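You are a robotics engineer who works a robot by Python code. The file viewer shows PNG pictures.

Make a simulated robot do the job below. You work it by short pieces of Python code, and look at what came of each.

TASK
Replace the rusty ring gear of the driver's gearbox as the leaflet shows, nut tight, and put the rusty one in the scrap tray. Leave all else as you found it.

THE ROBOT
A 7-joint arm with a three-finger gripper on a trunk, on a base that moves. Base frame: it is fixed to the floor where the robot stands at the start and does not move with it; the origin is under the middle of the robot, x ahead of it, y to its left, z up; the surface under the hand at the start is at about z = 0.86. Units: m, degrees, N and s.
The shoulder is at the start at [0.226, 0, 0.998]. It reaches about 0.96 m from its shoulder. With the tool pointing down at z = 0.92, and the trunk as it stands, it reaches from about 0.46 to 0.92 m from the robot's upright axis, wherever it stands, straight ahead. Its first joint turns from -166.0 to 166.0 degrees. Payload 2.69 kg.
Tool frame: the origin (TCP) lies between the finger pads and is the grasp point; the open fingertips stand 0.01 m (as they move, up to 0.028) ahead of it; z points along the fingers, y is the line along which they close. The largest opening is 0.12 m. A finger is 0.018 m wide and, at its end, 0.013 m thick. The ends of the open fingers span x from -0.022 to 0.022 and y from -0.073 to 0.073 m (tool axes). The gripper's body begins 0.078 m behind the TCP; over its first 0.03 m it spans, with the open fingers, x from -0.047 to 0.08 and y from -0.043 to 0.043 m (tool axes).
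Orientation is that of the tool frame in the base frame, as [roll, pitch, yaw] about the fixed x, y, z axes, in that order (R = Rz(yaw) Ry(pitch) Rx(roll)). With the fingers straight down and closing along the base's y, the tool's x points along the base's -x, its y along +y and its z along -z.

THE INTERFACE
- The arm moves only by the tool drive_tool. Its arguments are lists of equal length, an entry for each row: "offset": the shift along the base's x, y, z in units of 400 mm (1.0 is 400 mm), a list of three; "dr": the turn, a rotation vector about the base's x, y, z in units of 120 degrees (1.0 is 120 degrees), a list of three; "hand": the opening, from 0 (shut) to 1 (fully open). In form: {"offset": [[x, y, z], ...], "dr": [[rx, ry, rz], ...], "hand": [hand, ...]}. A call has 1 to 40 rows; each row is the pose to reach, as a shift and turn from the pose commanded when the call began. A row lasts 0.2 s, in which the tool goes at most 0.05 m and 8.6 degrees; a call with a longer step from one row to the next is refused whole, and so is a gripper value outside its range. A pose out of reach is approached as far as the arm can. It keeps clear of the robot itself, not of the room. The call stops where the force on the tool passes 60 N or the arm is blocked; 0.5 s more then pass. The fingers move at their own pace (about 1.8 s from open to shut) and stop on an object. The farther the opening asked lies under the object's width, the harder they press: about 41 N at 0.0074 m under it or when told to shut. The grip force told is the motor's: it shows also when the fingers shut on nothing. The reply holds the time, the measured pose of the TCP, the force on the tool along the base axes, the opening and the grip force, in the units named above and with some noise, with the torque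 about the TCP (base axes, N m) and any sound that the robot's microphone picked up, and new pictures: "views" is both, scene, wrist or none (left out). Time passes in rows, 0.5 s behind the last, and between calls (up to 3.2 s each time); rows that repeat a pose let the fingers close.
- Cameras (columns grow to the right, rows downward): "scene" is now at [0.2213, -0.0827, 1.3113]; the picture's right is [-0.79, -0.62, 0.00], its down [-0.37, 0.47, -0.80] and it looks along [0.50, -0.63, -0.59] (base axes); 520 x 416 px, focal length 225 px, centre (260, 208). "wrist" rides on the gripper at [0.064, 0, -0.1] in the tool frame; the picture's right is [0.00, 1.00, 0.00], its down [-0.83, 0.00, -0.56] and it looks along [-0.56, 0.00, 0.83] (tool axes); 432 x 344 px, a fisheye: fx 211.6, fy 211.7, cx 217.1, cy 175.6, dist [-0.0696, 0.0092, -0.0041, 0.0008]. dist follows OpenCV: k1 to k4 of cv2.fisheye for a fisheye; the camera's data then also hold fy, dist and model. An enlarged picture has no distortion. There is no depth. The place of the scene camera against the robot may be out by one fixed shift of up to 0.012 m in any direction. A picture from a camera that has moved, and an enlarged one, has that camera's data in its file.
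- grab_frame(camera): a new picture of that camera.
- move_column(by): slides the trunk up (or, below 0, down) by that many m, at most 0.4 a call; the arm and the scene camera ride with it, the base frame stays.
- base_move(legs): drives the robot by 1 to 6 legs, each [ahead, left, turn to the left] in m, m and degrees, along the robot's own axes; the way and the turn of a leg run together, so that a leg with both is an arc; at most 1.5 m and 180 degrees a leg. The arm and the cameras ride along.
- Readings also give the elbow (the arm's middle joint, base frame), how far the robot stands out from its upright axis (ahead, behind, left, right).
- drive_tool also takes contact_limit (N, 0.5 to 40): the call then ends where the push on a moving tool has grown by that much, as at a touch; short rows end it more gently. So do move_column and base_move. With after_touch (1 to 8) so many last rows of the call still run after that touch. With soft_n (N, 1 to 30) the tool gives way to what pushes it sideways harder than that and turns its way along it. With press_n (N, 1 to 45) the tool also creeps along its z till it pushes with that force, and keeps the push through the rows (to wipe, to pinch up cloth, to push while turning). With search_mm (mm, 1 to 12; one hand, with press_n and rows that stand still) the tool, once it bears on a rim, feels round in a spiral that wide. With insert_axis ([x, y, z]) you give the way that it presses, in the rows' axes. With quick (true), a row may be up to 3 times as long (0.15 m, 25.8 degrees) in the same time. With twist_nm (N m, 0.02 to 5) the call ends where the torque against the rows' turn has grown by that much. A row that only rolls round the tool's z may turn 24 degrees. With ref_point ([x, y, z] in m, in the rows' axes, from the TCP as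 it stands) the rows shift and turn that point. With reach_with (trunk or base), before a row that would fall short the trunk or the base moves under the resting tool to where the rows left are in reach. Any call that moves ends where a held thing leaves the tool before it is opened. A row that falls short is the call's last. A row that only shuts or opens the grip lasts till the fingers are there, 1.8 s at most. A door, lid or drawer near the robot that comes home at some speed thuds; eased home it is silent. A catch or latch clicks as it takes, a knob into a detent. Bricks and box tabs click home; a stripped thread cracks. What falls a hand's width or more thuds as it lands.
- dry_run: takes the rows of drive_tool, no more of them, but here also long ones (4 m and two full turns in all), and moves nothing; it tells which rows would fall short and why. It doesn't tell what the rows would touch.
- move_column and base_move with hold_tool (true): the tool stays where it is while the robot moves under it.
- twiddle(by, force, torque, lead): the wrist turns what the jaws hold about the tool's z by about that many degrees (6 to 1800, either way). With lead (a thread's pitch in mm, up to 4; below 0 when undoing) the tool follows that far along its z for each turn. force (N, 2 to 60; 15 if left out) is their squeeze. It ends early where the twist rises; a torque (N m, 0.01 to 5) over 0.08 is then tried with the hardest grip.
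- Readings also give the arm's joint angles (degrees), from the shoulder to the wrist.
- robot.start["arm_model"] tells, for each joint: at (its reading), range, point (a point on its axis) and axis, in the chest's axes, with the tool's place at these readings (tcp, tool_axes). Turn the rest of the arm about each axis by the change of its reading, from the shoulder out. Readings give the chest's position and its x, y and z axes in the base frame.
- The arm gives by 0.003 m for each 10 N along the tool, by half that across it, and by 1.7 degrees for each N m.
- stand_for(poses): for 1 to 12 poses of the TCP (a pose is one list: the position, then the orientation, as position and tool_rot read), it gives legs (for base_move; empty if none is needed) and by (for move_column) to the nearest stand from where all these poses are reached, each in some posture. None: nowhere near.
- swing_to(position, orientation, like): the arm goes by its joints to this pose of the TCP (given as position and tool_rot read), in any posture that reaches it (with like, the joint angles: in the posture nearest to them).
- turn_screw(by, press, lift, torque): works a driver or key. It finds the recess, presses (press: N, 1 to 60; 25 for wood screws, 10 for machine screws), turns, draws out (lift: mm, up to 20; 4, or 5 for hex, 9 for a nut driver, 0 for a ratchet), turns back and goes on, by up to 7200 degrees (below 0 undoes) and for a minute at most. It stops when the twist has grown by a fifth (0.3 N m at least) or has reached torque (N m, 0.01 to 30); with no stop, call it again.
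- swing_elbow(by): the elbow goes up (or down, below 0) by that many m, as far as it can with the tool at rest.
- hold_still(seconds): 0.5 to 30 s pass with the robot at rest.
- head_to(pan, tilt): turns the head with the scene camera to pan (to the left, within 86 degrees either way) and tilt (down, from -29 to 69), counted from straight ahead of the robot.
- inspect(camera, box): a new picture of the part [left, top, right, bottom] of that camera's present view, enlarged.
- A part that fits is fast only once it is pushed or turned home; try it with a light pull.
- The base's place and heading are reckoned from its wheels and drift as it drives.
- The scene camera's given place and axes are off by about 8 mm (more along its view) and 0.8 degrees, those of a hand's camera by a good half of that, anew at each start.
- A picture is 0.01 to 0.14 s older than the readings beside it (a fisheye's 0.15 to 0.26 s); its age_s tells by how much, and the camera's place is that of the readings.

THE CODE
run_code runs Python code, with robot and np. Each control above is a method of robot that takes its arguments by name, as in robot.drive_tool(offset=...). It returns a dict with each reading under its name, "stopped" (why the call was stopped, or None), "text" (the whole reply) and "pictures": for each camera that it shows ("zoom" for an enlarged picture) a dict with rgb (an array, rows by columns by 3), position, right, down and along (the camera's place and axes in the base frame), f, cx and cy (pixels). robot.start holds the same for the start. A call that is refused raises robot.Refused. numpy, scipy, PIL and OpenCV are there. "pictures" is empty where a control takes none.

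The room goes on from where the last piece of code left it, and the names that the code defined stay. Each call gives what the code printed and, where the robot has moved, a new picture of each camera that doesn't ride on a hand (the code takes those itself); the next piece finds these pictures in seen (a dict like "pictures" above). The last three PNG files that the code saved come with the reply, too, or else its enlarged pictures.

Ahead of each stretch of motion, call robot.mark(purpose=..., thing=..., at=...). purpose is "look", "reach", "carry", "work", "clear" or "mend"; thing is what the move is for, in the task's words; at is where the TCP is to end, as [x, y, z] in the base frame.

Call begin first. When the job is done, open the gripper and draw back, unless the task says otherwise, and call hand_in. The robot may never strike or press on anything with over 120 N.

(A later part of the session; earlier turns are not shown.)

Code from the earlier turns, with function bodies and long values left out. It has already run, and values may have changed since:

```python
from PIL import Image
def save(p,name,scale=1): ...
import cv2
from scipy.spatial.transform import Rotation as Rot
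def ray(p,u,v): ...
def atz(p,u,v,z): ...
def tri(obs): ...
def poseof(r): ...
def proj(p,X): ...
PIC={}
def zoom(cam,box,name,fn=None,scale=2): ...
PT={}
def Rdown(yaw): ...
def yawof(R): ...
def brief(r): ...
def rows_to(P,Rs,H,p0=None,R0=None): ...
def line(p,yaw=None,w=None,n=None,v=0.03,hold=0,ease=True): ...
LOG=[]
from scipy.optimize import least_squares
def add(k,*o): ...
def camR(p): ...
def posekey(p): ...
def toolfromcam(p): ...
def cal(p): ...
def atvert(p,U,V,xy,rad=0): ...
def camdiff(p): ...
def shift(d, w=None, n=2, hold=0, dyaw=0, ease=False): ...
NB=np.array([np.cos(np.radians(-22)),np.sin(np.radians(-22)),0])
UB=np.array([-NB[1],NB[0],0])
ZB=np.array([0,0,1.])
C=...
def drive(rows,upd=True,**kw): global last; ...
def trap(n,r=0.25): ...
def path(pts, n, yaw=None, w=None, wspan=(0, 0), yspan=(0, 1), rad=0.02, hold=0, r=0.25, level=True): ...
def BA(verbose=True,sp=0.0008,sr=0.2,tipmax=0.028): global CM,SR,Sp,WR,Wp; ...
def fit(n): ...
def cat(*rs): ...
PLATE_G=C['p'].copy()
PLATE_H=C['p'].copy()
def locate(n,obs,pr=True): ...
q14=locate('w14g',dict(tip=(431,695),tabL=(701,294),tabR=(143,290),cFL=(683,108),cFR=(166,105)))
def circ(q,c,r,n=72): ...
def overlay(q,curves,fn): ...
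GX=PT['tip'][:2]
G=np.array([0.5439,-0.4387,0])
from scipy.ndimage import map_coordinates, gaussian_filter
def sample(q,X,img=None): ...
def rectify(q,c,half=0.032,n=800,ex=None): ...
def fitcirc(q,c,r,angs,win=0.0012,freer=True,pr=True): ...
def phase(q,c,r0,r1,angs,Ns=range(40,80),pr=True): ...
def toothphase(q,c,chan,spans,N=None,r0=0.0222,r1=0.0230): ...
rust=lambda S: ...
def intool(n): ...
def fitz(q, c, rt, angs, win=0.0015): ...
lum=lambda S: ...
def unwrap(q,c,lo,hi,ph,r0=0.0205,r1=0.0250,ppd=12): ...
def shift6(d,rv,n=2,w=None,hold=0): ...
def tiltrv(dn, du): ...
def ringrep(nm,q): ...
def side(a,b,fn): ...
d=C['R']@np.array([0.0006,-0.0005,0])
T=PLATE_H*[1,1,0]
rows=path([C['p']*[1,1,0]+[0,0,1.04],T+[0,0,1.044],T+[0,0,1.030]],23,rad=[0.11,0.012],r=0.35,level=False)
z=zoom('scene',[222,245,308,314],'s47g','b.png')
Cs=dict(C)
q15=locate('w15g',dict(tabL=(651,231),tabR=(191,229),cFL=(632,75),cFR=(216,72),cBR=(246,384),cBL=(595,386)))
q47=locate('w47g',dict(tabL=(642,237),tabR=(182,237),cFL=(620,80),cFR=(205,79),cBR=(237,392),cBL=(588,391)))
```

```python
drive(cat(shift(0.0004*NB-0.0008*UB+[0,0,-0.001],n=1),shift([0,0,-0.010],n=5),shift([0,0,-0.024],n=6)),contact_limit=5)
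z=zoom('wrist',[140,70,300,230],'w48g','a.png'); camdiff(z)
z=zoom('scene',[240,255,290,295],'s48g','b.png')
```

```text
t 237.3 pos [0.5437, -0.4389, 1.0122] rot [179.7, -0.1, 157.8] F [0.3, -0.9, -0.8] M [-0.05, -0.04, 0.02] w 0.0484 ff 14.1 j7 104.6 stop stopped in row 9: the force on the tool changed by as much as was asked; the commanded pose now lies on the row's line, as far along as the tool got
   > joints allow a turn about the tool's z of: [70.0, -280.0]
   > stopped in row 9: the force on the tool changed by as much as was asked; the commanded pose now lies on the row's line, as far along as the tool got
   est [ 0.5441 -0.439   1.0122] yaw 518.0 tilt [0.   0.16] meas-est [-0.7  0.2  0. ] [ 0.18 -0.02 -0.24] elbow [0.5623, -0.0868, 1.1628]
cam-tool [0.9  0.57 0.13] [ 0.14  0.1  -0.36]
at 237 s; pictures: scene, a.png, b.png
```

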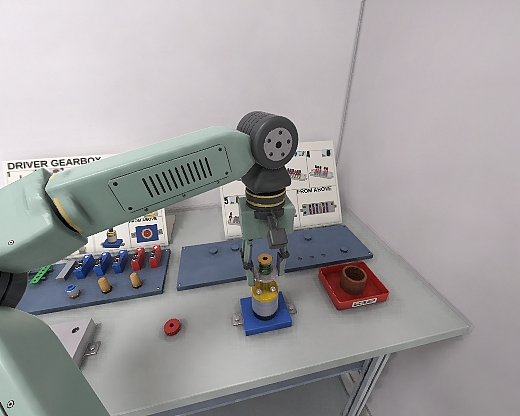

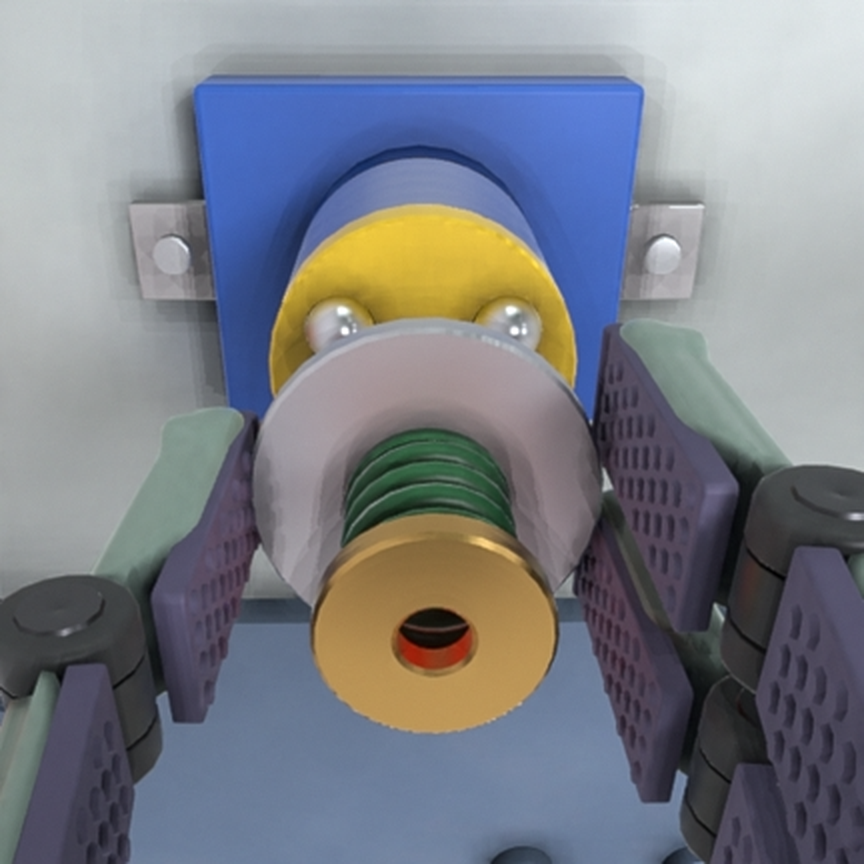

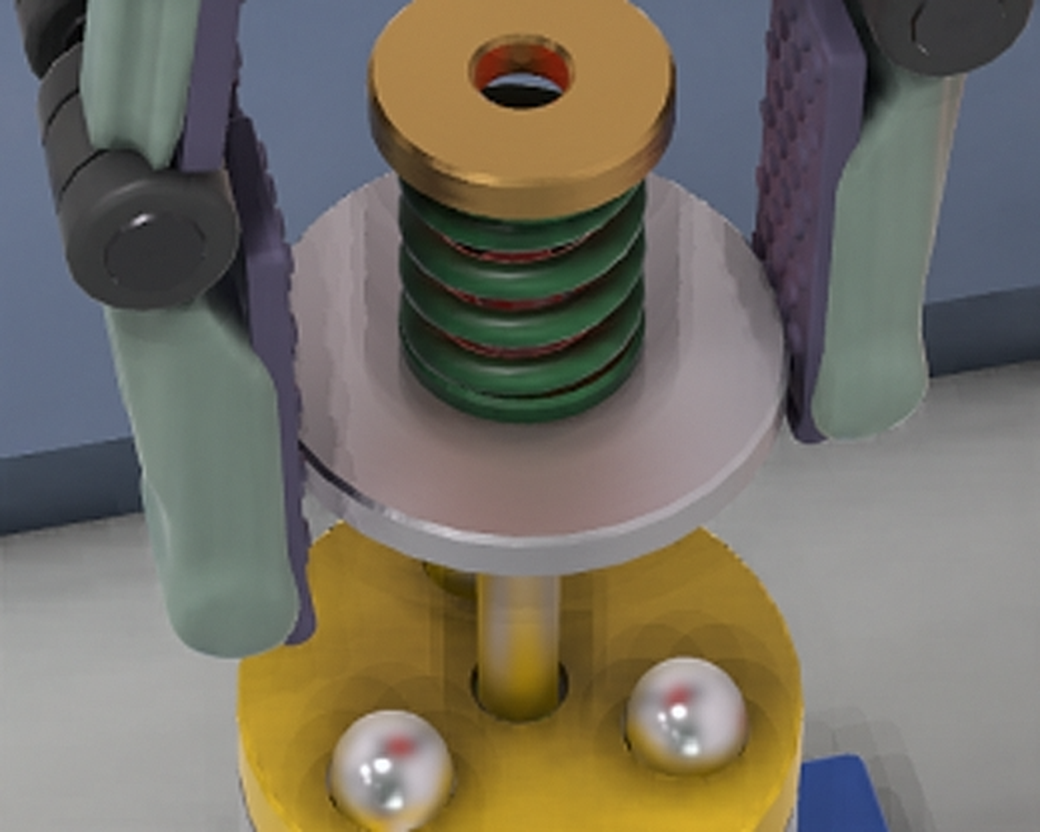

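```python
q48=locate('w48g',dict(tabL=(663,255),tabR=(172,255),cFL=(643,90),cFR=(195,89)))
for nm,q in [('14',q14),('48',q48)]:
    c,r=fitcirc(q,q['tp']+[0,0,-0.0185],0.0247,np.r_[np.arange(35,110,3),np.arange(206,281,3)],win=0.0015,pr=False)
    cw,rw=fitcirc(q,q['tp']+[0,0,0.0125],0.0136,np.r_[np.arange(-110,70,3)],win=0.0012,pr=False)
    print(nm,'plate',((c-PT['tip'])@np.c_[NB,UB,ZB]*1000).round(2),round(r*1000,2),'washer',((cw-PT['tip'])@np.c_[NB,UB,ZB]*1000).round(2),round(rw*1000,2),(np.degrees(q['tR'][:,2]@np.c_[NB,UB])).round(2))
print(LOG[-1]['text'])
```

```text
w48g tool [ 0.5444 -0.439   1.0123] d [0.29 0.01 0.1 ] [ 0.05 -0.08 -0.25] res 0.8 tip in tool [-0.61  0.5  10.89] axis@0.95 [-0.6   0.28 67.3 ]
14 plate [ -0.25   0.11 -42.29] 24.57 washer [  1.36   0.03 -11.29] 13.69 [ 0.38 -0.31]
48 plate [-0.27 -0.41 -7.61] 24.91 washer [ 1.66 -0.16 23.39] 13.96 [0.   0.22]
clock: 237.3
position: [0.5437, -0.4389, 1.0122]
tool_rot: [179.7, -0.1, 157.8]
ft_force: [0.3, -0.9, -0.8]
moment: [-0.05, -0.04, 0.02]
width: 0.0484
finger_force: 14.1
joint angles: [-50.5, 114.9, 63.2, 116.5, 55.4, 100.5, 104.6]
elbow: [0.5623, -0.0868, 1.1628]
joints allow a turn about the tool's z of: [70.0, -280.0]
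trunk travel left (down, up): [-0.575, 0.038]
robot x, y, heading: [0.0563, -0.1252, -21.9]
stands out: [0.618, 0.306, 0.306, 0.306]
chest position: [0.1717, -0.1745, 0.9983]
chest axes: [[0.9259, -0.3778, 0.0], [0.3778, 0.9259, 0.0], [0.0, 0.0, 1.0]]
head pan, tilt: [-12.0, 30.0]
stopped in row 9: the force on the tool changed by as much as was asked; the commanded pose now lies on the row's line, as far along as the tool got
at 237 s; pictures: none, as the robot has not moved
```

```python
drive(cat(shift(0.0005*NB+0.00035*UB,n=1),shift([0,0,-0.006],n=4),shift([0,0,-0.0105],n=4)),contact_limit=4)
z=zoom('wrist',[140,70,300,230],'w49g','a.png'); camdiff(z)
z=zoom('scene',[240,258,290,298],'s49g','b.png')
```

```text
t 238.7 pos [0.5453, -0.4388, 1.0132] rot [179.7, -0.1, 157.8] F [-0.8, -0.1, 0.1] M [0.02, -0.01, -0.01] w 0.0484 ff 14.3 j7 104.7 stop stopped in row 4: the force on the tool changed by as much as was asked; the commanded pose now lies on the row's line, as far along as the tool got
   > joints allow a turn about the tool's z of: [70.0, -280.0]
   > stopped in row 4: the force on the tool changed by as much as was asked; the commanded pose now lies on the row's line, as far along as the tool got
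   est [ 0.5449 -0.4388  1.0132] yaw 518.0 tilt [0.   0.18] meas-est [0.6 0.1 0. ] [ 0.16 -0.02 -0.22] elbow [0.5619, -0.0876, 1.1637]
cam-tool [1.17 0.96 0.83] [ 0.12  0.01 -0.44]
at 239 s; pictures: scene, a.png, b.png
```

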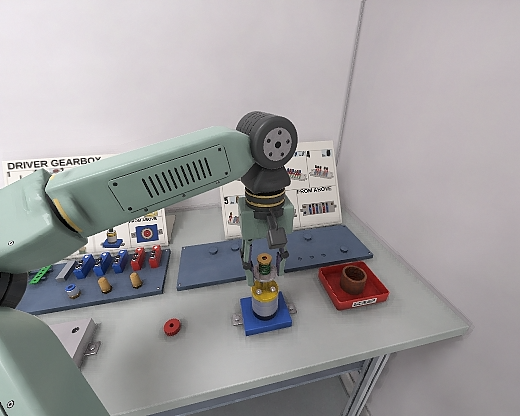

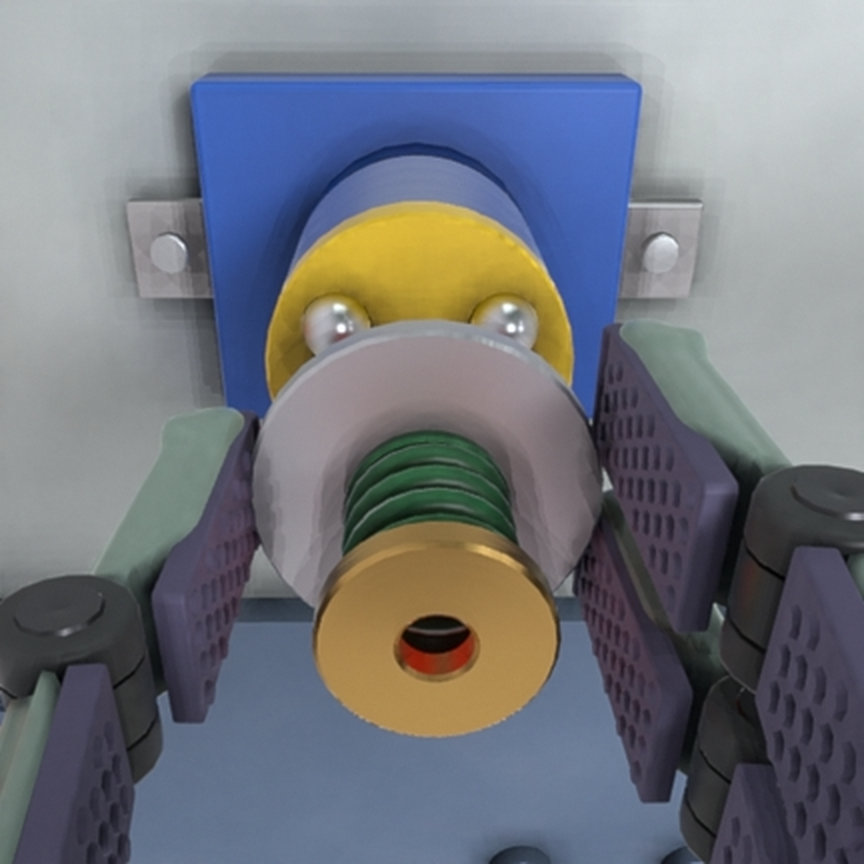

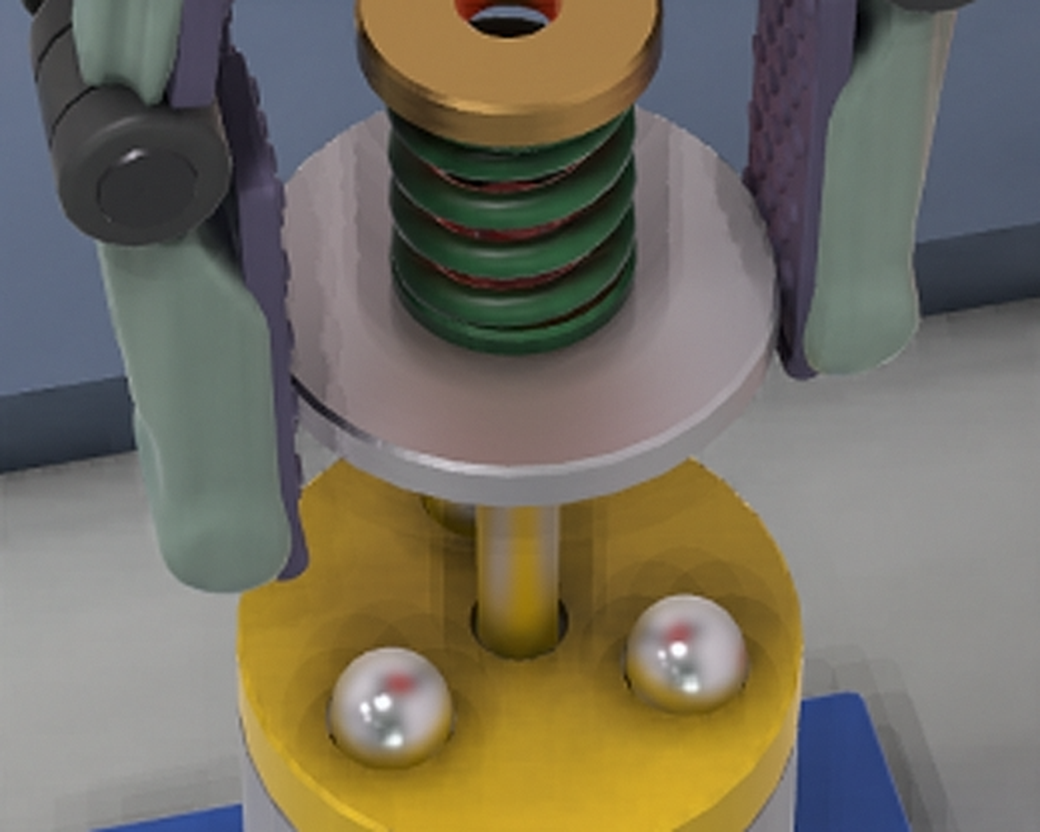

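```python
z=zoom('scene',[222,255,308,324],'s49h','a.png')
def locscene(n,obs):
    p=cal(PIC[n]); o0=p['position'].copy(); R0=np.array([p['right'],p['down'],p['along']])
    def res(x):
        R=Rot.from_rotvec(x[3:]).as_matrix()@R0; r=[]
        for k,(U,V) in obs.items():
            c=R@(PT[k]-o0-x[:3]); r+=list((2*np.array([p['f']*c[0]/c[2]+p['cx'],p['f']*c[1]/c[2]+p['cy']])-[U,V]))
        return np.r_[r,x[:3]/0.001,x[3:]/np.radians(0.1)]
    s=least_squares(res,np.zeros(6),x_scale=0.001); p['position']=o0+s.x[:3]; p['right'],p['down'],p['along']=Rot.from_rotvec(s.x[3:]).as_matrix()@R0
    return p
def autopts(qref,qcur,keys,half=0.009,n=120):
    # where do the reference's features lie in the current picture (2x px)?
    out={}
    for k in keys:
        A=rectify(qref,PT[k],half,n).astype(np.float32); B=rectify(qcur,PT[k],half*1.5,int(n*1.5)).astype(np.float32)
        def gr(I):
            I=gaussian_filter(I,(1.2,1.2,0)); return np.sqrt((np.gradient(I,axis=0)**2+np.gradient(I,axis=1)**2).sum(2)).astype(np.float32)
        m=cv2.matchTemplate(gr(B),gr(A),cv2.TM_CCOEFF_NORMED); j,i=np.unravel_index(m.argmax(),m.shape)
        if not(0<j<m.shape[0]-1 and 0<i<m.shape[1]-1): continue
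        di=0.5*(m[j,i-1]-m[j,i+1])/(m[j,i-1]-2*m[j,i]+m[j,i+1]); dj=0.5*(m[j-1,i]-m[j+1,i])/(m[j-1,i]-2*m[j,i]+m[j+1,i])
        s=2*half/(n-1); ex=-UB; ey=np.cross(ZB,ex); X=PT[k]+(i+di-n//4)*s*ex-(j+dj-n//4)*s*ey
        out[k]=tuple(proj(qcur,X)[0]*2); 
    return out
qs13=fit('s13g'); qw13=fit('w13g')
ob=autopts(qs13,cal(PIC['s49h']),['tabL','tabR','cBL','cBR']); print(ob); qs49=locscene('s49h',ob)
q=dict(PIC['w49g']); q['tp'],q['tR']=C['p'],C['R']
ob=autopts(qw13,cal(q),['tabL','tabR','cFL','cFR']); print(ob); qw49=locate('w49g',ob)
def center2(qw,qs,z0,r,aw,as_):
    cw,rw=fitcirc(qw,[*GX,z0],r,aw,win=0.0018,pr=False); cs,rs=fitcirc(qs,[*GX,z0],r,as_,win=0.0018,pr=False)
    X,e=tri([(qw,*proj(qw,cw)[0]),(qs,*proj(qs,cs)[0])]); f=lambda c:((c-PT['tip'])@np.c_[NB,UB,ZB]*1000).round(2)
    print('  wrist',f(cw),round(rw*1000,2),'scene',f(cs),round(rs*1000,2),'tri',f(X),np.round(e,5))
for nm,qw,qs,dz in [('13',qw13,qs13,0),('49',qw49,qs49,0.0355)]:
    print(nm); center2(qw,qs,0.9545+dz,0.0249,np.arange(108,210,2),np.arange(90,200,2))
    center2(qw,qs,0.9905+dz,0.0137,np.arange(-110,70,3),np.arange(-120,50,3))
```

```text
{'tabL': (np.float64(184.93122728011423), np.float64(763.1064669971893)), 'tabR': (np.float64(838.2832688173696), np.float64(633.0485865656358)), 'cBL': (np.float64(222.32754714367516), np.float64(529.7914534931513)), 'cBR': (np.float64(717.5816640374305), np.float64(437.9247514071916))}
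{'tabL': (np.float64(661.9813954095579), np.float64(253.88753983583484)), 'tabR': (np.float64(168.50752381809383), np.float64(253.28549730454404)), 'cFL': (np.float64(641.3556794133501), np.float64(85.9016253172324)), 'cFR': (np.float64(190.76816073757635), np.float64(86.09252149687933))}
w49g tool [ 0.5453 -0.4387  1.0114] d [ 0.42  0.16 -1.81] [ 0.03 -0.05 -0.23] res 0.4 tip in tool [ 0.11 -0.13  9.98] axis@0.95 [ 0.08 -0.34 66.39]
13
  wrist [  0.03   0.1  -46.91] 24.89 scene [ -0.23   0.15 -46.91] 24.91 tri [  0.26   0.07 -47.44] [0.0001 0.0001]
  wrist [  0.34   0.16 -10.91] 14.05 scene [  0.87  -0.16 -10.91] 13.57 tri [-0.69  0.16 -9.32] [0.0001 0.0001]
49
  wrist [  0.44   0.15 -11.41] 25.03 scene [  0.5    0.32 -11.41] 24.88 tri [  0.56   0.23 -11.54] [0.0001 0.0001]
  wrist [ 1.27  0.53 24.59] 13.8 scene [ 1.35  0.49 24.59] 13.96 tri [ 1.12  0.54 24.79] [0. 0.]
at 239 s; pictures: a.png
```

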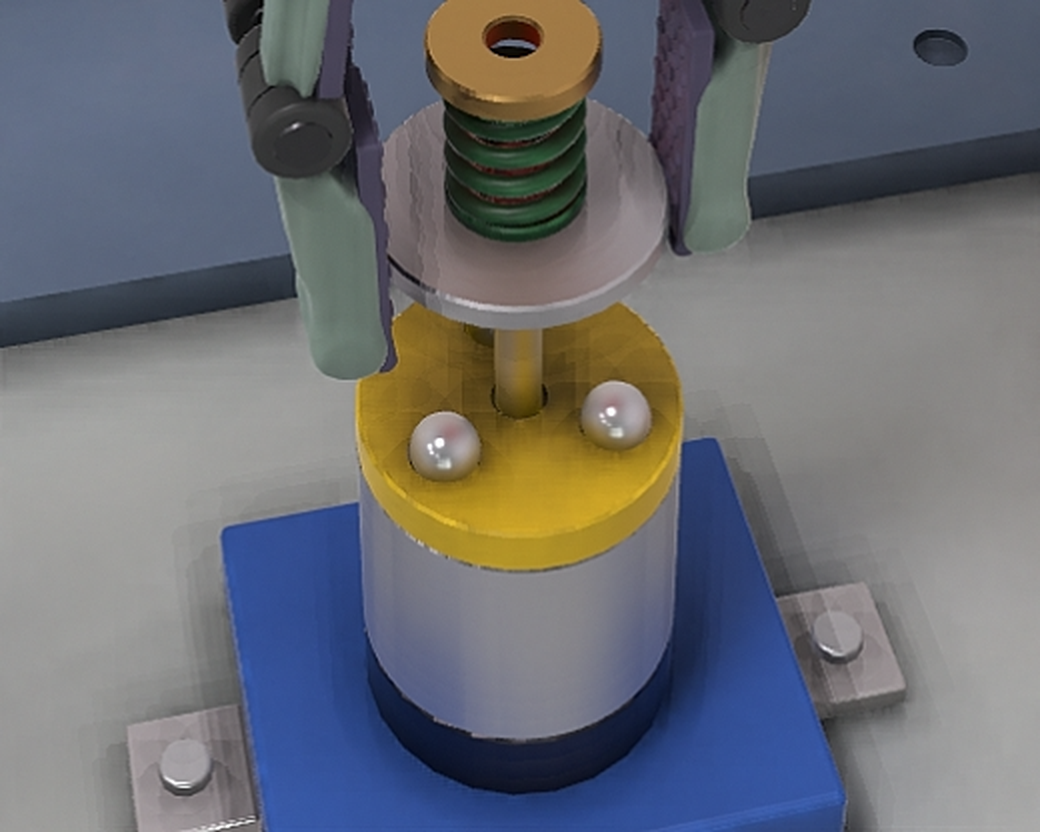

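```python
def platecheck(tag,dz):
    global qs,qw
    zoom('scene',[222,255,308,324],'s'+tag); zoom('wrist',[140,70,300,230],'w'+tag)
    qs=locscene('s'+tag,autopts(qs13,cal(PIC['s'+tag]),['tabL','tabR','cBL','cBR']))
    q=dict(PIC['w'+tag]); q['tp'],q['tR']=C['p'],C['R']
    qw=locate('w'+tag,autopts(qw13,cal(q),['tabL','tabR','cFL','cFR']))
    center2(qw,qs,0.9545+dz,0.0249,np.arange(108,210,2),np.arange(90,200,2))
    center2(qw,qs,0.9905+dz,0.0137,np.arange(-110,70,3),np.arange(-120,50,3))
drive(shift(-0.0004*NB-0.0001*UB,n=1))
platecheck('50',0.0355)
```

```text
t 238.9 pos [0.5453, -0.4388, 1.0132] rot [179.7, -0.1, 157.8] F [-0.1, -0.3, -0.3] M [-0.01, 0.02, -0.02] w 0.0484 ff 14.3 j7 104.7 stop None
   > joints allow a turn about the tool's z of: [70.0, -280.0]
   est [ 0.5447 -0.4388  1.0132] yaw 518.0 tilt [0.01 0.19] meas-est [ 0.8 -0.   0. ] [ 0.14 -0.02 -0.19] elbow [0.5619, -0.0876, 1.1637]
w50 tool [ 0.5453 -0.4387  1.0114] d [ 0.63  0.08 -1.84] [ 0.02 -0.06 -0.21] res 0.4 tip in tool [ 0.13 -0.11  9.95] axis@0.95 [ 0.11 -0.33 66.35]
  wrist [  0.42   0.13 -11.41] 25.01 scene [  0.44   0.31 -11.41] 24.83 tri [  0.6    0.2  -11.64] [0.0001 0.0001]
  wrist [ 1.25  0.51 24.59] 13.78 scene [ 0.98  0.64 24.59] 14.09 tri [ 1.68  0.51 23.99] [0. 0.]
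at 239 s; pictures: scene, 236_zoom.png, 237_zoom.png
```

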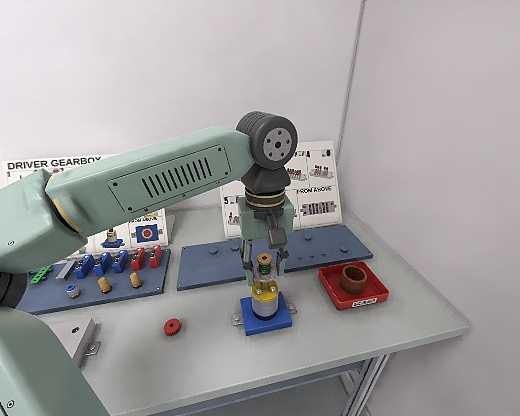

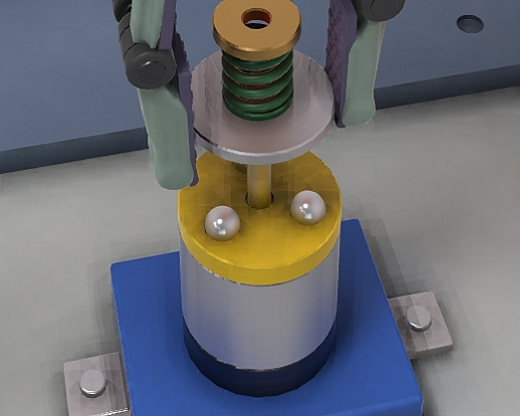

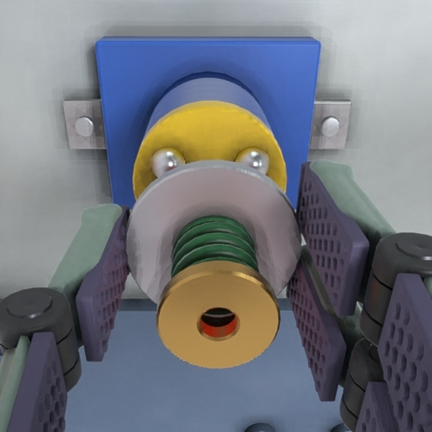

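```python
platecheck('51',0.0355); print(robot.grab_frame(camera='wrist')['pictures']['wrist']['position'],PIC['w50']['position'],PIC['w49g']['position']); save(PIC['w51'],'a.png',2)
```

```text
w51 tool [ 0.5453 -0.4387  1.0114] d [ 0.63  0.08 -1.85] [ 0.02 -0.06 -0.21] res 0.4 tip in tool [ 0.13 -0.11  9.94] axis@0.95 [ 0.11 -0.33 66.35]
  wrist [  0.41   0.13 -11.41] 25.01 scene [  0.41   0.32 -11.41] 24.81 tri [  0.6    0.2  -11.67] [0.0001 0.0001]
  wrist [ 1.27  0.51 24.59] 13.77 scene [ 1.47  0.57 24.59] 13.86 tri [ 1.26  0.56 24.71] [0.0001 0.0001]
[ 0.4852 -0.4142  1.1125] [ 0.4852 -0.4142  1.1125] [ 0.4852 -0.4141  1.1125]
at 239 s; pictures: a.png
```

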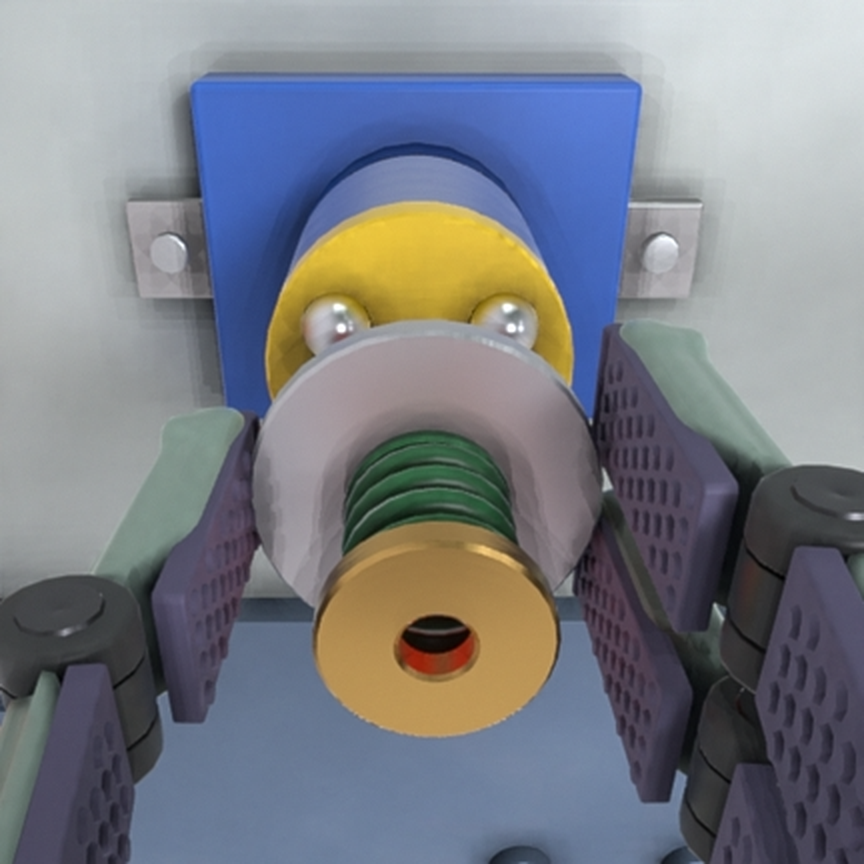

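```python
last=robot.hold_still(seconds=0.5); brief(last)
platecheck('52',0.0355); save(PIC['w52'],'a.png',2)
```

```text
t 239.4 pos [0.5453, -0.4388, 1.0132] rot [179.7, -0.1, 157.8] F [0.0, -0.6, -0.5] M [0.01, 0.0, -0.01] w 0.0484 ff 13.9 j7 104.7 stop None
   > mean force: [-0.02, -0.11, -0.38]
w52 tool [ 0.5453 -0.4387  1.0114] d [ 0.64  0.08 -1.84] [ 0.02 -0.06 -0.21] res 0.4 tip in tool [ 0.13 -0.11  9.95] axis@0.95 [ 0.11 -0.33 66.36]
  wrist [  0.42   0.13 -11.41] 25.01 scene [  0.52   0.36 -11.41] 24.91 tri [  0.58   0.23 -11.57] [0.0001 0.0001]
  wrist [ 1.26  0.51 24.59] 13.78 scene [ 0.99  0.62 24.59] 14.09 tri [ 1.65  0.5  24.02] [0.0001 0.0001]
at 239 s; pictures: scene, a.png
```

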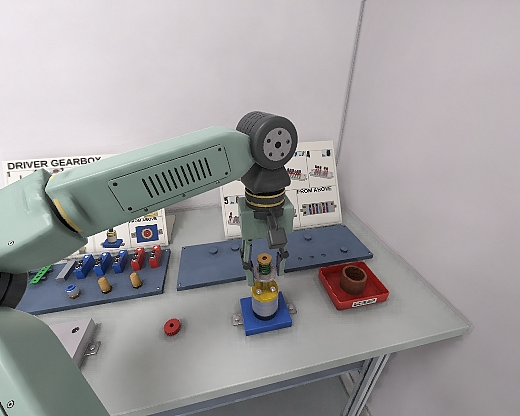

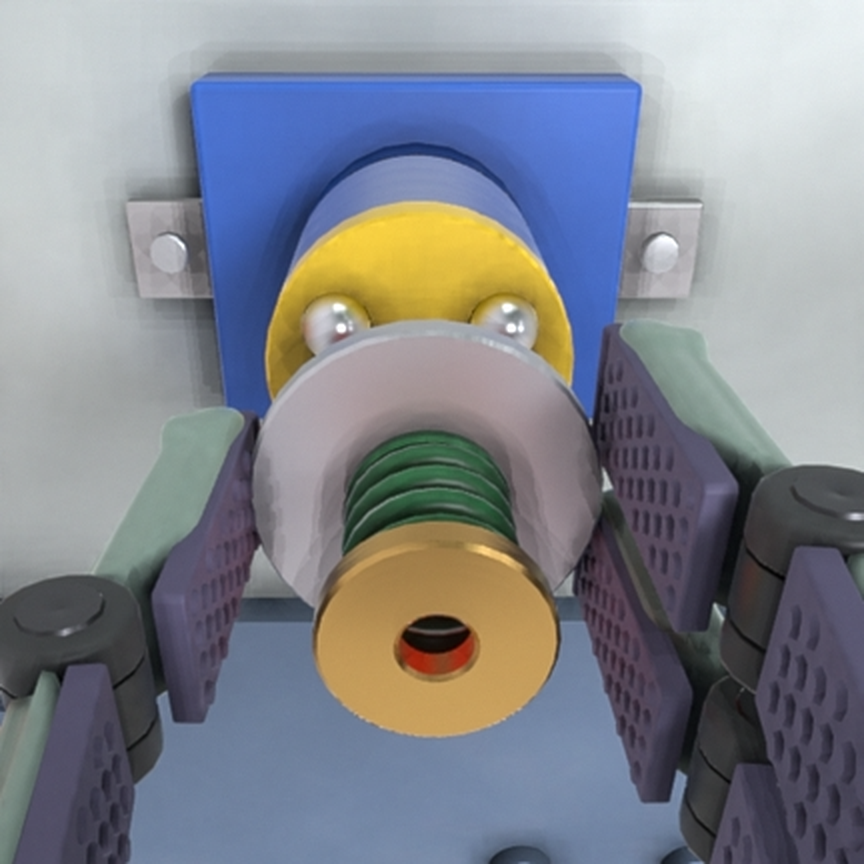

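```python
robot.mark(purpose='mend',thing='pressure plate with spring and washer',at=PLATE_G.tolist())
drive(shift(-0.0001*NB+[0,0,0.0008],n=1))
platecheck('53',0.0363); save(PIC['w53'],'a.png',2)
```

```text
t 239.9 pos [0.5441, -0.4382, 1.0129] rot [179.7, 0.0, 157.8] F [0.0, 0.3, -1.2] M [0.01, 0.02, -0.04] w 0.0484 ff 14.0 j7 104.6 stop None
   > joints allow a turn about the tool's z of: [70.0, -280.0]
   est [ 0.5445 -0.4386  1.0138] yaw 518.0 tilt [0.02 0.2 ] meas-est [-0.5  0.6 -1.1] [ 0.09 -0.11 -0.17] elbow [0.5635, -0.0846, 1.1642]
w53 tool [ 0.5453 -0.4387  1.0114] d [ 0.79 -0.07 -2.35] [ 0.02 -0.06 -0.2 ] res 0.4 tip in tool [ 0.08 -0.1  10.01] axis@0.95 [ 0.08 -0.33 66.42]
  wrist [ -0.02   0.1  -10.61] 24.87 scene [ -0.5    0.58 -10.61] 24.85 tri [  0.81   0.2  -12.04] [0.0001 0.0001]
  wrist [ 0.64  0.47 25.39] 13.66 scene [ 0.11  0.78 25.39] 14.02 tri [ 1.62  0.48 24.05] [0.0001 0.0001]
at 240 s; pictures: scene, a.png
```

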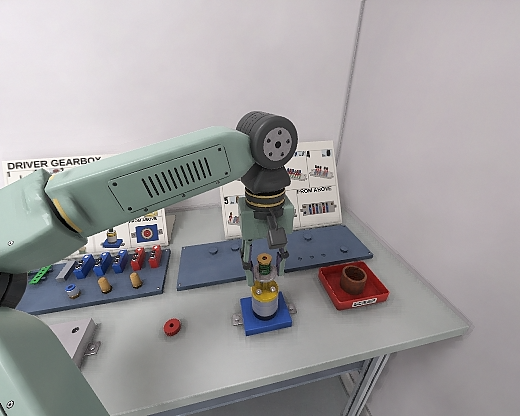

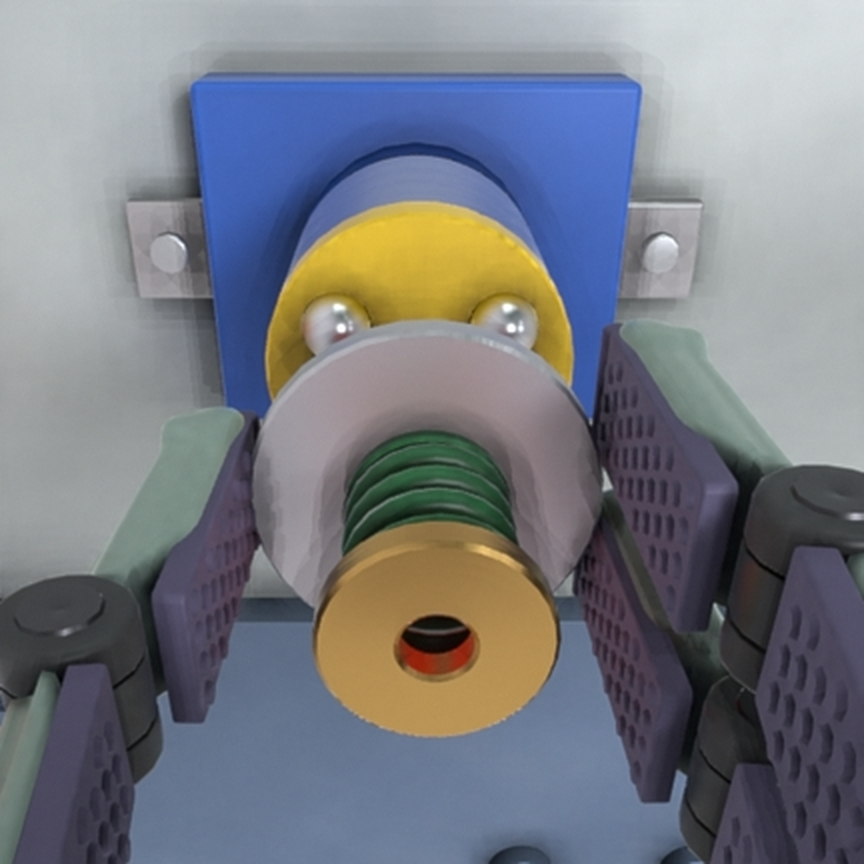

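```python
platecheck('54',0.0363); save(PIC['w54'],'a.png',2); print(PIC['w54']['position'],PIC['w53']['position'],PIC['w54']['age_s'])
```

```text
w54 tool [ 0.5453 -0.4387  1.0114] d [ 0.79 -0.07 -2.35] [ 0.02 -0.06 -0.2 ] res 0.4 tip in tool [ 0.08 -0.1  10.01] axis@0.95 [ 0.08 -0.33 66.42]
  wrist [ -0.03   0.1  -10.61] 24.86 scene [ -0.54   0.59 -10.61] 24.8 tri [  0.83   0.2  -12.11] [0.0001 0.0001]
  wrist [ 0.64  0.47 25.39] 13.66 scene [ 0.34  0.78 25.39] 13.9 tri [ 1.47  0.52 24.34] [0. 0.]
[ 0.4833 -0.4138  1.1128] [ 0.4833 -0.4138  1.1128] 0.187
at 240 s; pictures: a.png
```

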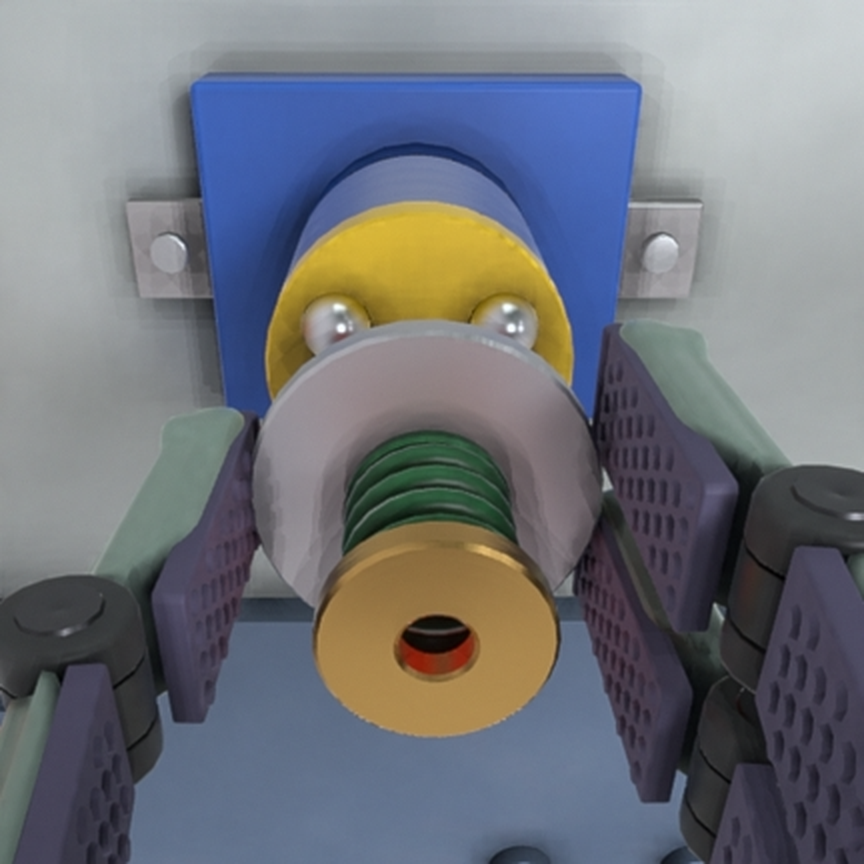

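```python
last=robot.hold_still(seconds=0.5); brief(last)
platecheck('55',0.0363); save(PIC['w55'],'a.png',2)
```

```text
t 240.4 pos [0.544, -0.4382, 1.0129] rot [179.7, -0.1, 157.8] F [0.6, -1.2, -1.3] M [-0.04, -0.01, 0.0] w 0.0484 ff 14.1 j7 104.6 stop None
   > mean force: [0.35, -0.44, -0.83]
w55 tool [ 0.5448 -0.4383  1.0119] d [ 0.28  0.38 -1.87] [ 0.04 -0.04 -0.18] res 0.3 tip in tool [-0.56 -0.33 10.49] axis@0.95 [-0.6  -0.56 66.9 ]
  wrist [ -0.39   0.34 -10.61] 24.98 scene [ -0.61   0.58 -10.61] 24.82 tri [  0.02   0.39 -11.3 ] [0. 0.]
  wrist [ 0.36  0.71 25.39] 13.75 scene [-0.44  1.01 25.39] 14.23 tri [ 1.48  0.68 23.75] [0.0001 0.0001]
at 240 s; pictures: scene, a.png
```

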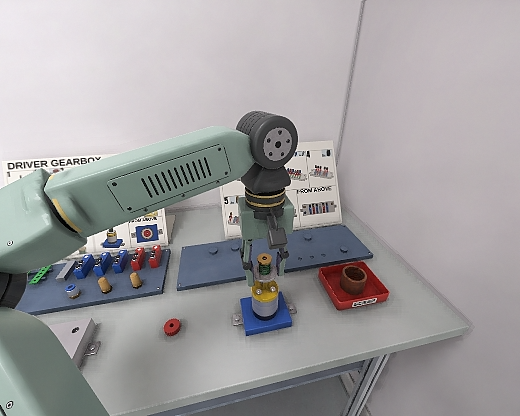

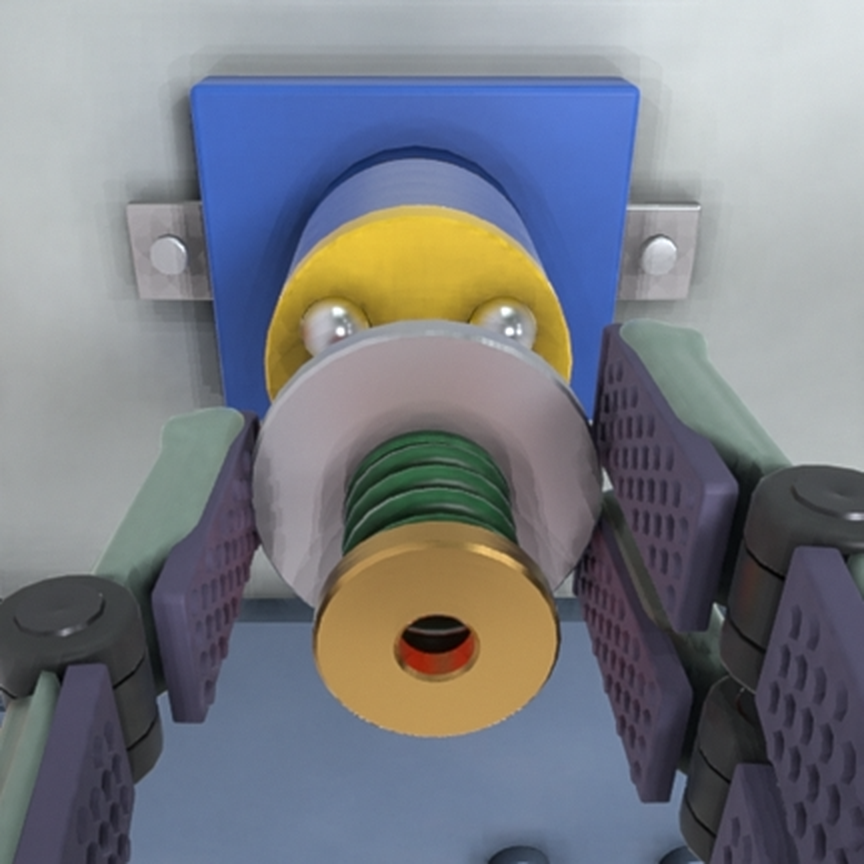

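```python
robot.mark(purpose='carry',thing='pressure plate with spring and washer',at=PLATE_G.tolist())
drive(cat(shift(-0.0003*UB+0.0001*NB+[0,0,-0.0006],n=1),shift([0,0,-0.004],n=5),shift([0,0,-0.0125],n=5,hold=1)),contact_limit=3)
z=zoom('wrist',[140,70,300,230],'w56g','a.png')
z=zoom('scene',[240,258,290,298],'s56g','b.png')
```

```text
t 241.7 pos [0.5444, -0.4389, 1.013] rot [179.7, 0.0, 157.8] F [0.3, 0.4, 1.1] M [-0.01, -0.03, 0.03] w 0.0484 ff 14.1 j7 104.6 stop stopped in row 4: the force on the tool changed by as much as was asked; the commanded pose now lies on the row's line, as far along as the tool got
   > joints allow a turn about the tool's z of: [70.0, -280.0]
   > stopped in row 4: the force on the tool changed by as much as was asked; the commanded pose now lies on the row's line, as far along as the tool got
   est [ 0.5445 -0.4389  1.013 ] yaw 517.9 tilt [0.03 0.21] meas-est [-0.1  0.1  0. ] [ 0.08 -0.09 -0.15] elbow [0.5635, -0.0846, 1.1642]
at 242 s; pictures: scene, a.png, b.png
```

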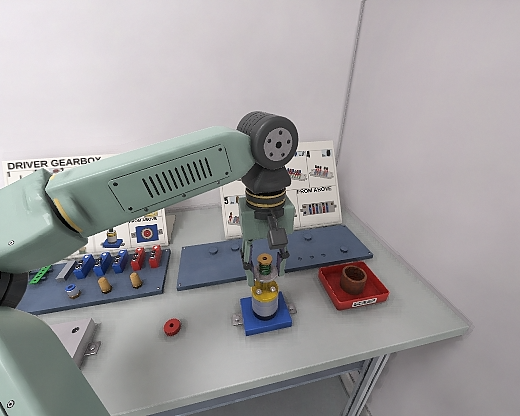

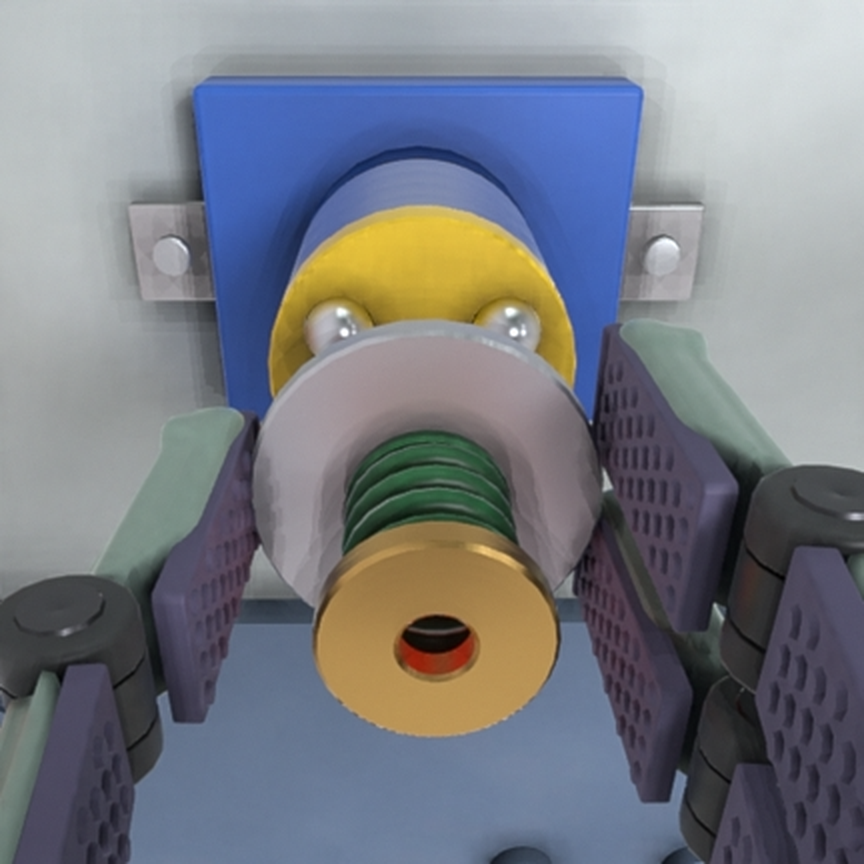

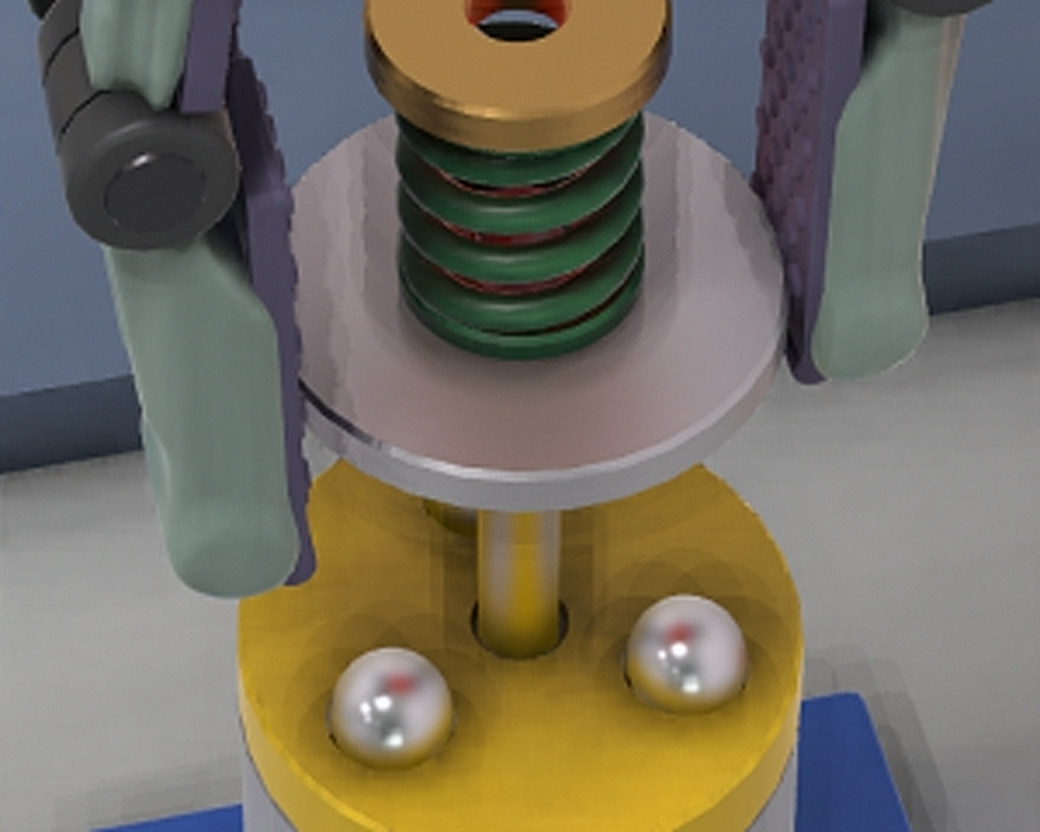

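```python
platecheck('57',0.0352)
Cs=dict(C); C['p']=np.array([0.5441,-0.439,1.0122])
q=dict(PIC['w48g']); q['tp'],q['tR']=C['p'],C['R']; qq=locate('w48g',autopts(qw13,cal(q),['tabL','tabR','cFL','cFR'])); C.update(Cs)
c,r=fitcirc(qq,[*GX,0.9897],0.0249,np.arange(108,210,2),win=0.0018,pr=False); print('48',((c-PT['tip'])@np.c_[NB,UB,ZB]*1000).round(2),r)
c,r=fitcirc(qw49,[*GX,0.9897],0.0249,np.arange(108,210,2),win=0.0018,pr=False); print('49',((c-PT['tip'])@np.c_[NB,UB,ZB]*1000).round(2),r)
# the shaft's step seen from the scene camera
q=locscene('s28g',autopts(qs13,cal(PIC['s28g']),['tabL','tabR','cBL','cBR'])); print('step z',atvert(q,519,116,GX,0.004),'tip',atvert(q,519,46,GX,0))
im=Image.fromarray(np.asarray(PIC['s44g']['rgb']).astype(np.uint8)).crop((230,10,290,80)).resize((720,840),Image.BICUBIC); im.save('a.png')
im=Image.fromarray(np.asarray(PIC['w19g']['rgb']).astype(np.uint8)).crop((175,305,255,395)).resize((800,900),Image.BICUBIC); im.save('b.png')
```

```text
w57 tool [ 0.5445 -0.4389  1.0114] d [ 0.07  0.04 -1.59] [ 0.02 -0.03 -0.18] res 0.3 tip in tool [-0.55  0.36 10.01] axis@0.95 [-0.57  0.13 66.41]
  wrist [ -0.06  -0.32 -11.71] 25.1 scene [  0.1   -0.25 -11.71] 24.93 tri [ -0.11  -0.27 -11.55] [0.0001 0.0001]
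  wrist [ 0.86  0.04 24.29] 13.83 scene [ 1.43 -0.28 24.29] 13.82 tri [-0.16  0.03 25.7 ] [0.0001 0.0001]
w48g tool [ 0.5446 -0.4391  1.0114] d [ 0.51 -0.09 -0.83] [ 0.01 -0.05 -0.17] res 0.3 tip in tool [-0.4   0.51  9.97] axis@0.95 [-0.42  0.28 66.37]
48 [ -0.43  -0.53 -11.71] 0.02484545329743345
49 [  0.58   0.17 -11.71] 0.02508692653028992
step z 0.989487123712935 tip 1.0009096970424143
at 242 s; pictures: a.png, b.png
```

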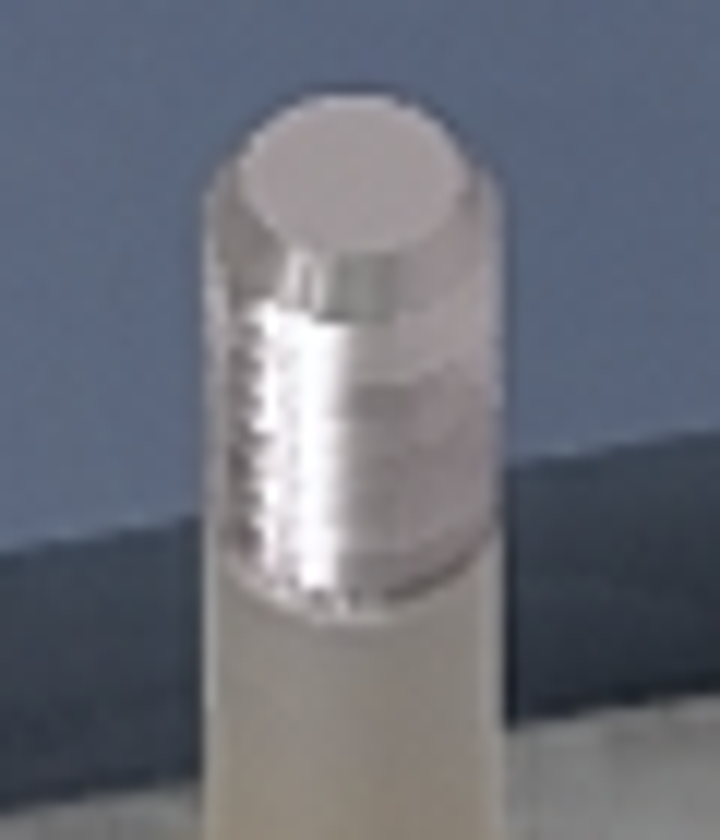

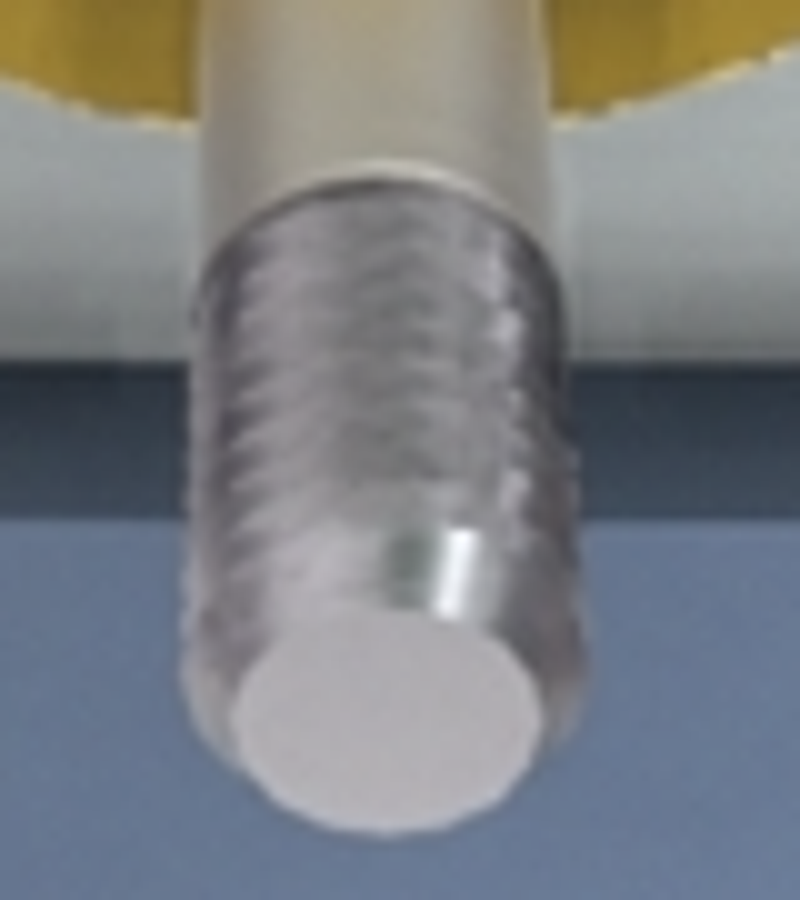

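```python
r1=cat(shift(0.00045*UB+0.00005*NB+[0,0,-0.0003],n=1),shift(0.0003*UB+[0,0,-0.0004],n=1),shift(-0.0003*UB+[0,0,-0.0005],n=1),shift([0,0,-0.0032],n=4),shift([0,0,-0.012],n=5,hold=1))
drive(r1,contact_limit=4.5)
z=zoom('wrist',[140,70,300,230],'w58g','a.png')
z=zoom('scene',[240,258,290,298],'s58g','b.png')
```

```text
t 244.4 pos [0.5432, -0.4394, 0.997] rot [179.7, 0.0, 157.8] F [0.8, -0.4, -1.2] M [-0.02, -0.01, -0.03] w 0.0484 ff 13.9 j7 104.1 stop None
   > joints allow a turn about the tool's z of: [70.0, -280.0]
   est [ 0.5444 -0.4387  0.9967] yaw 517.9 tilt [0.04 0.22] meas-est [-1.5 -0.9  0.4] [ 0.07 -0.08 -0.13] elbow [0.562, -0.0893, 1.1584]
at 244 s; pictures: scene, a.png, b.png
```

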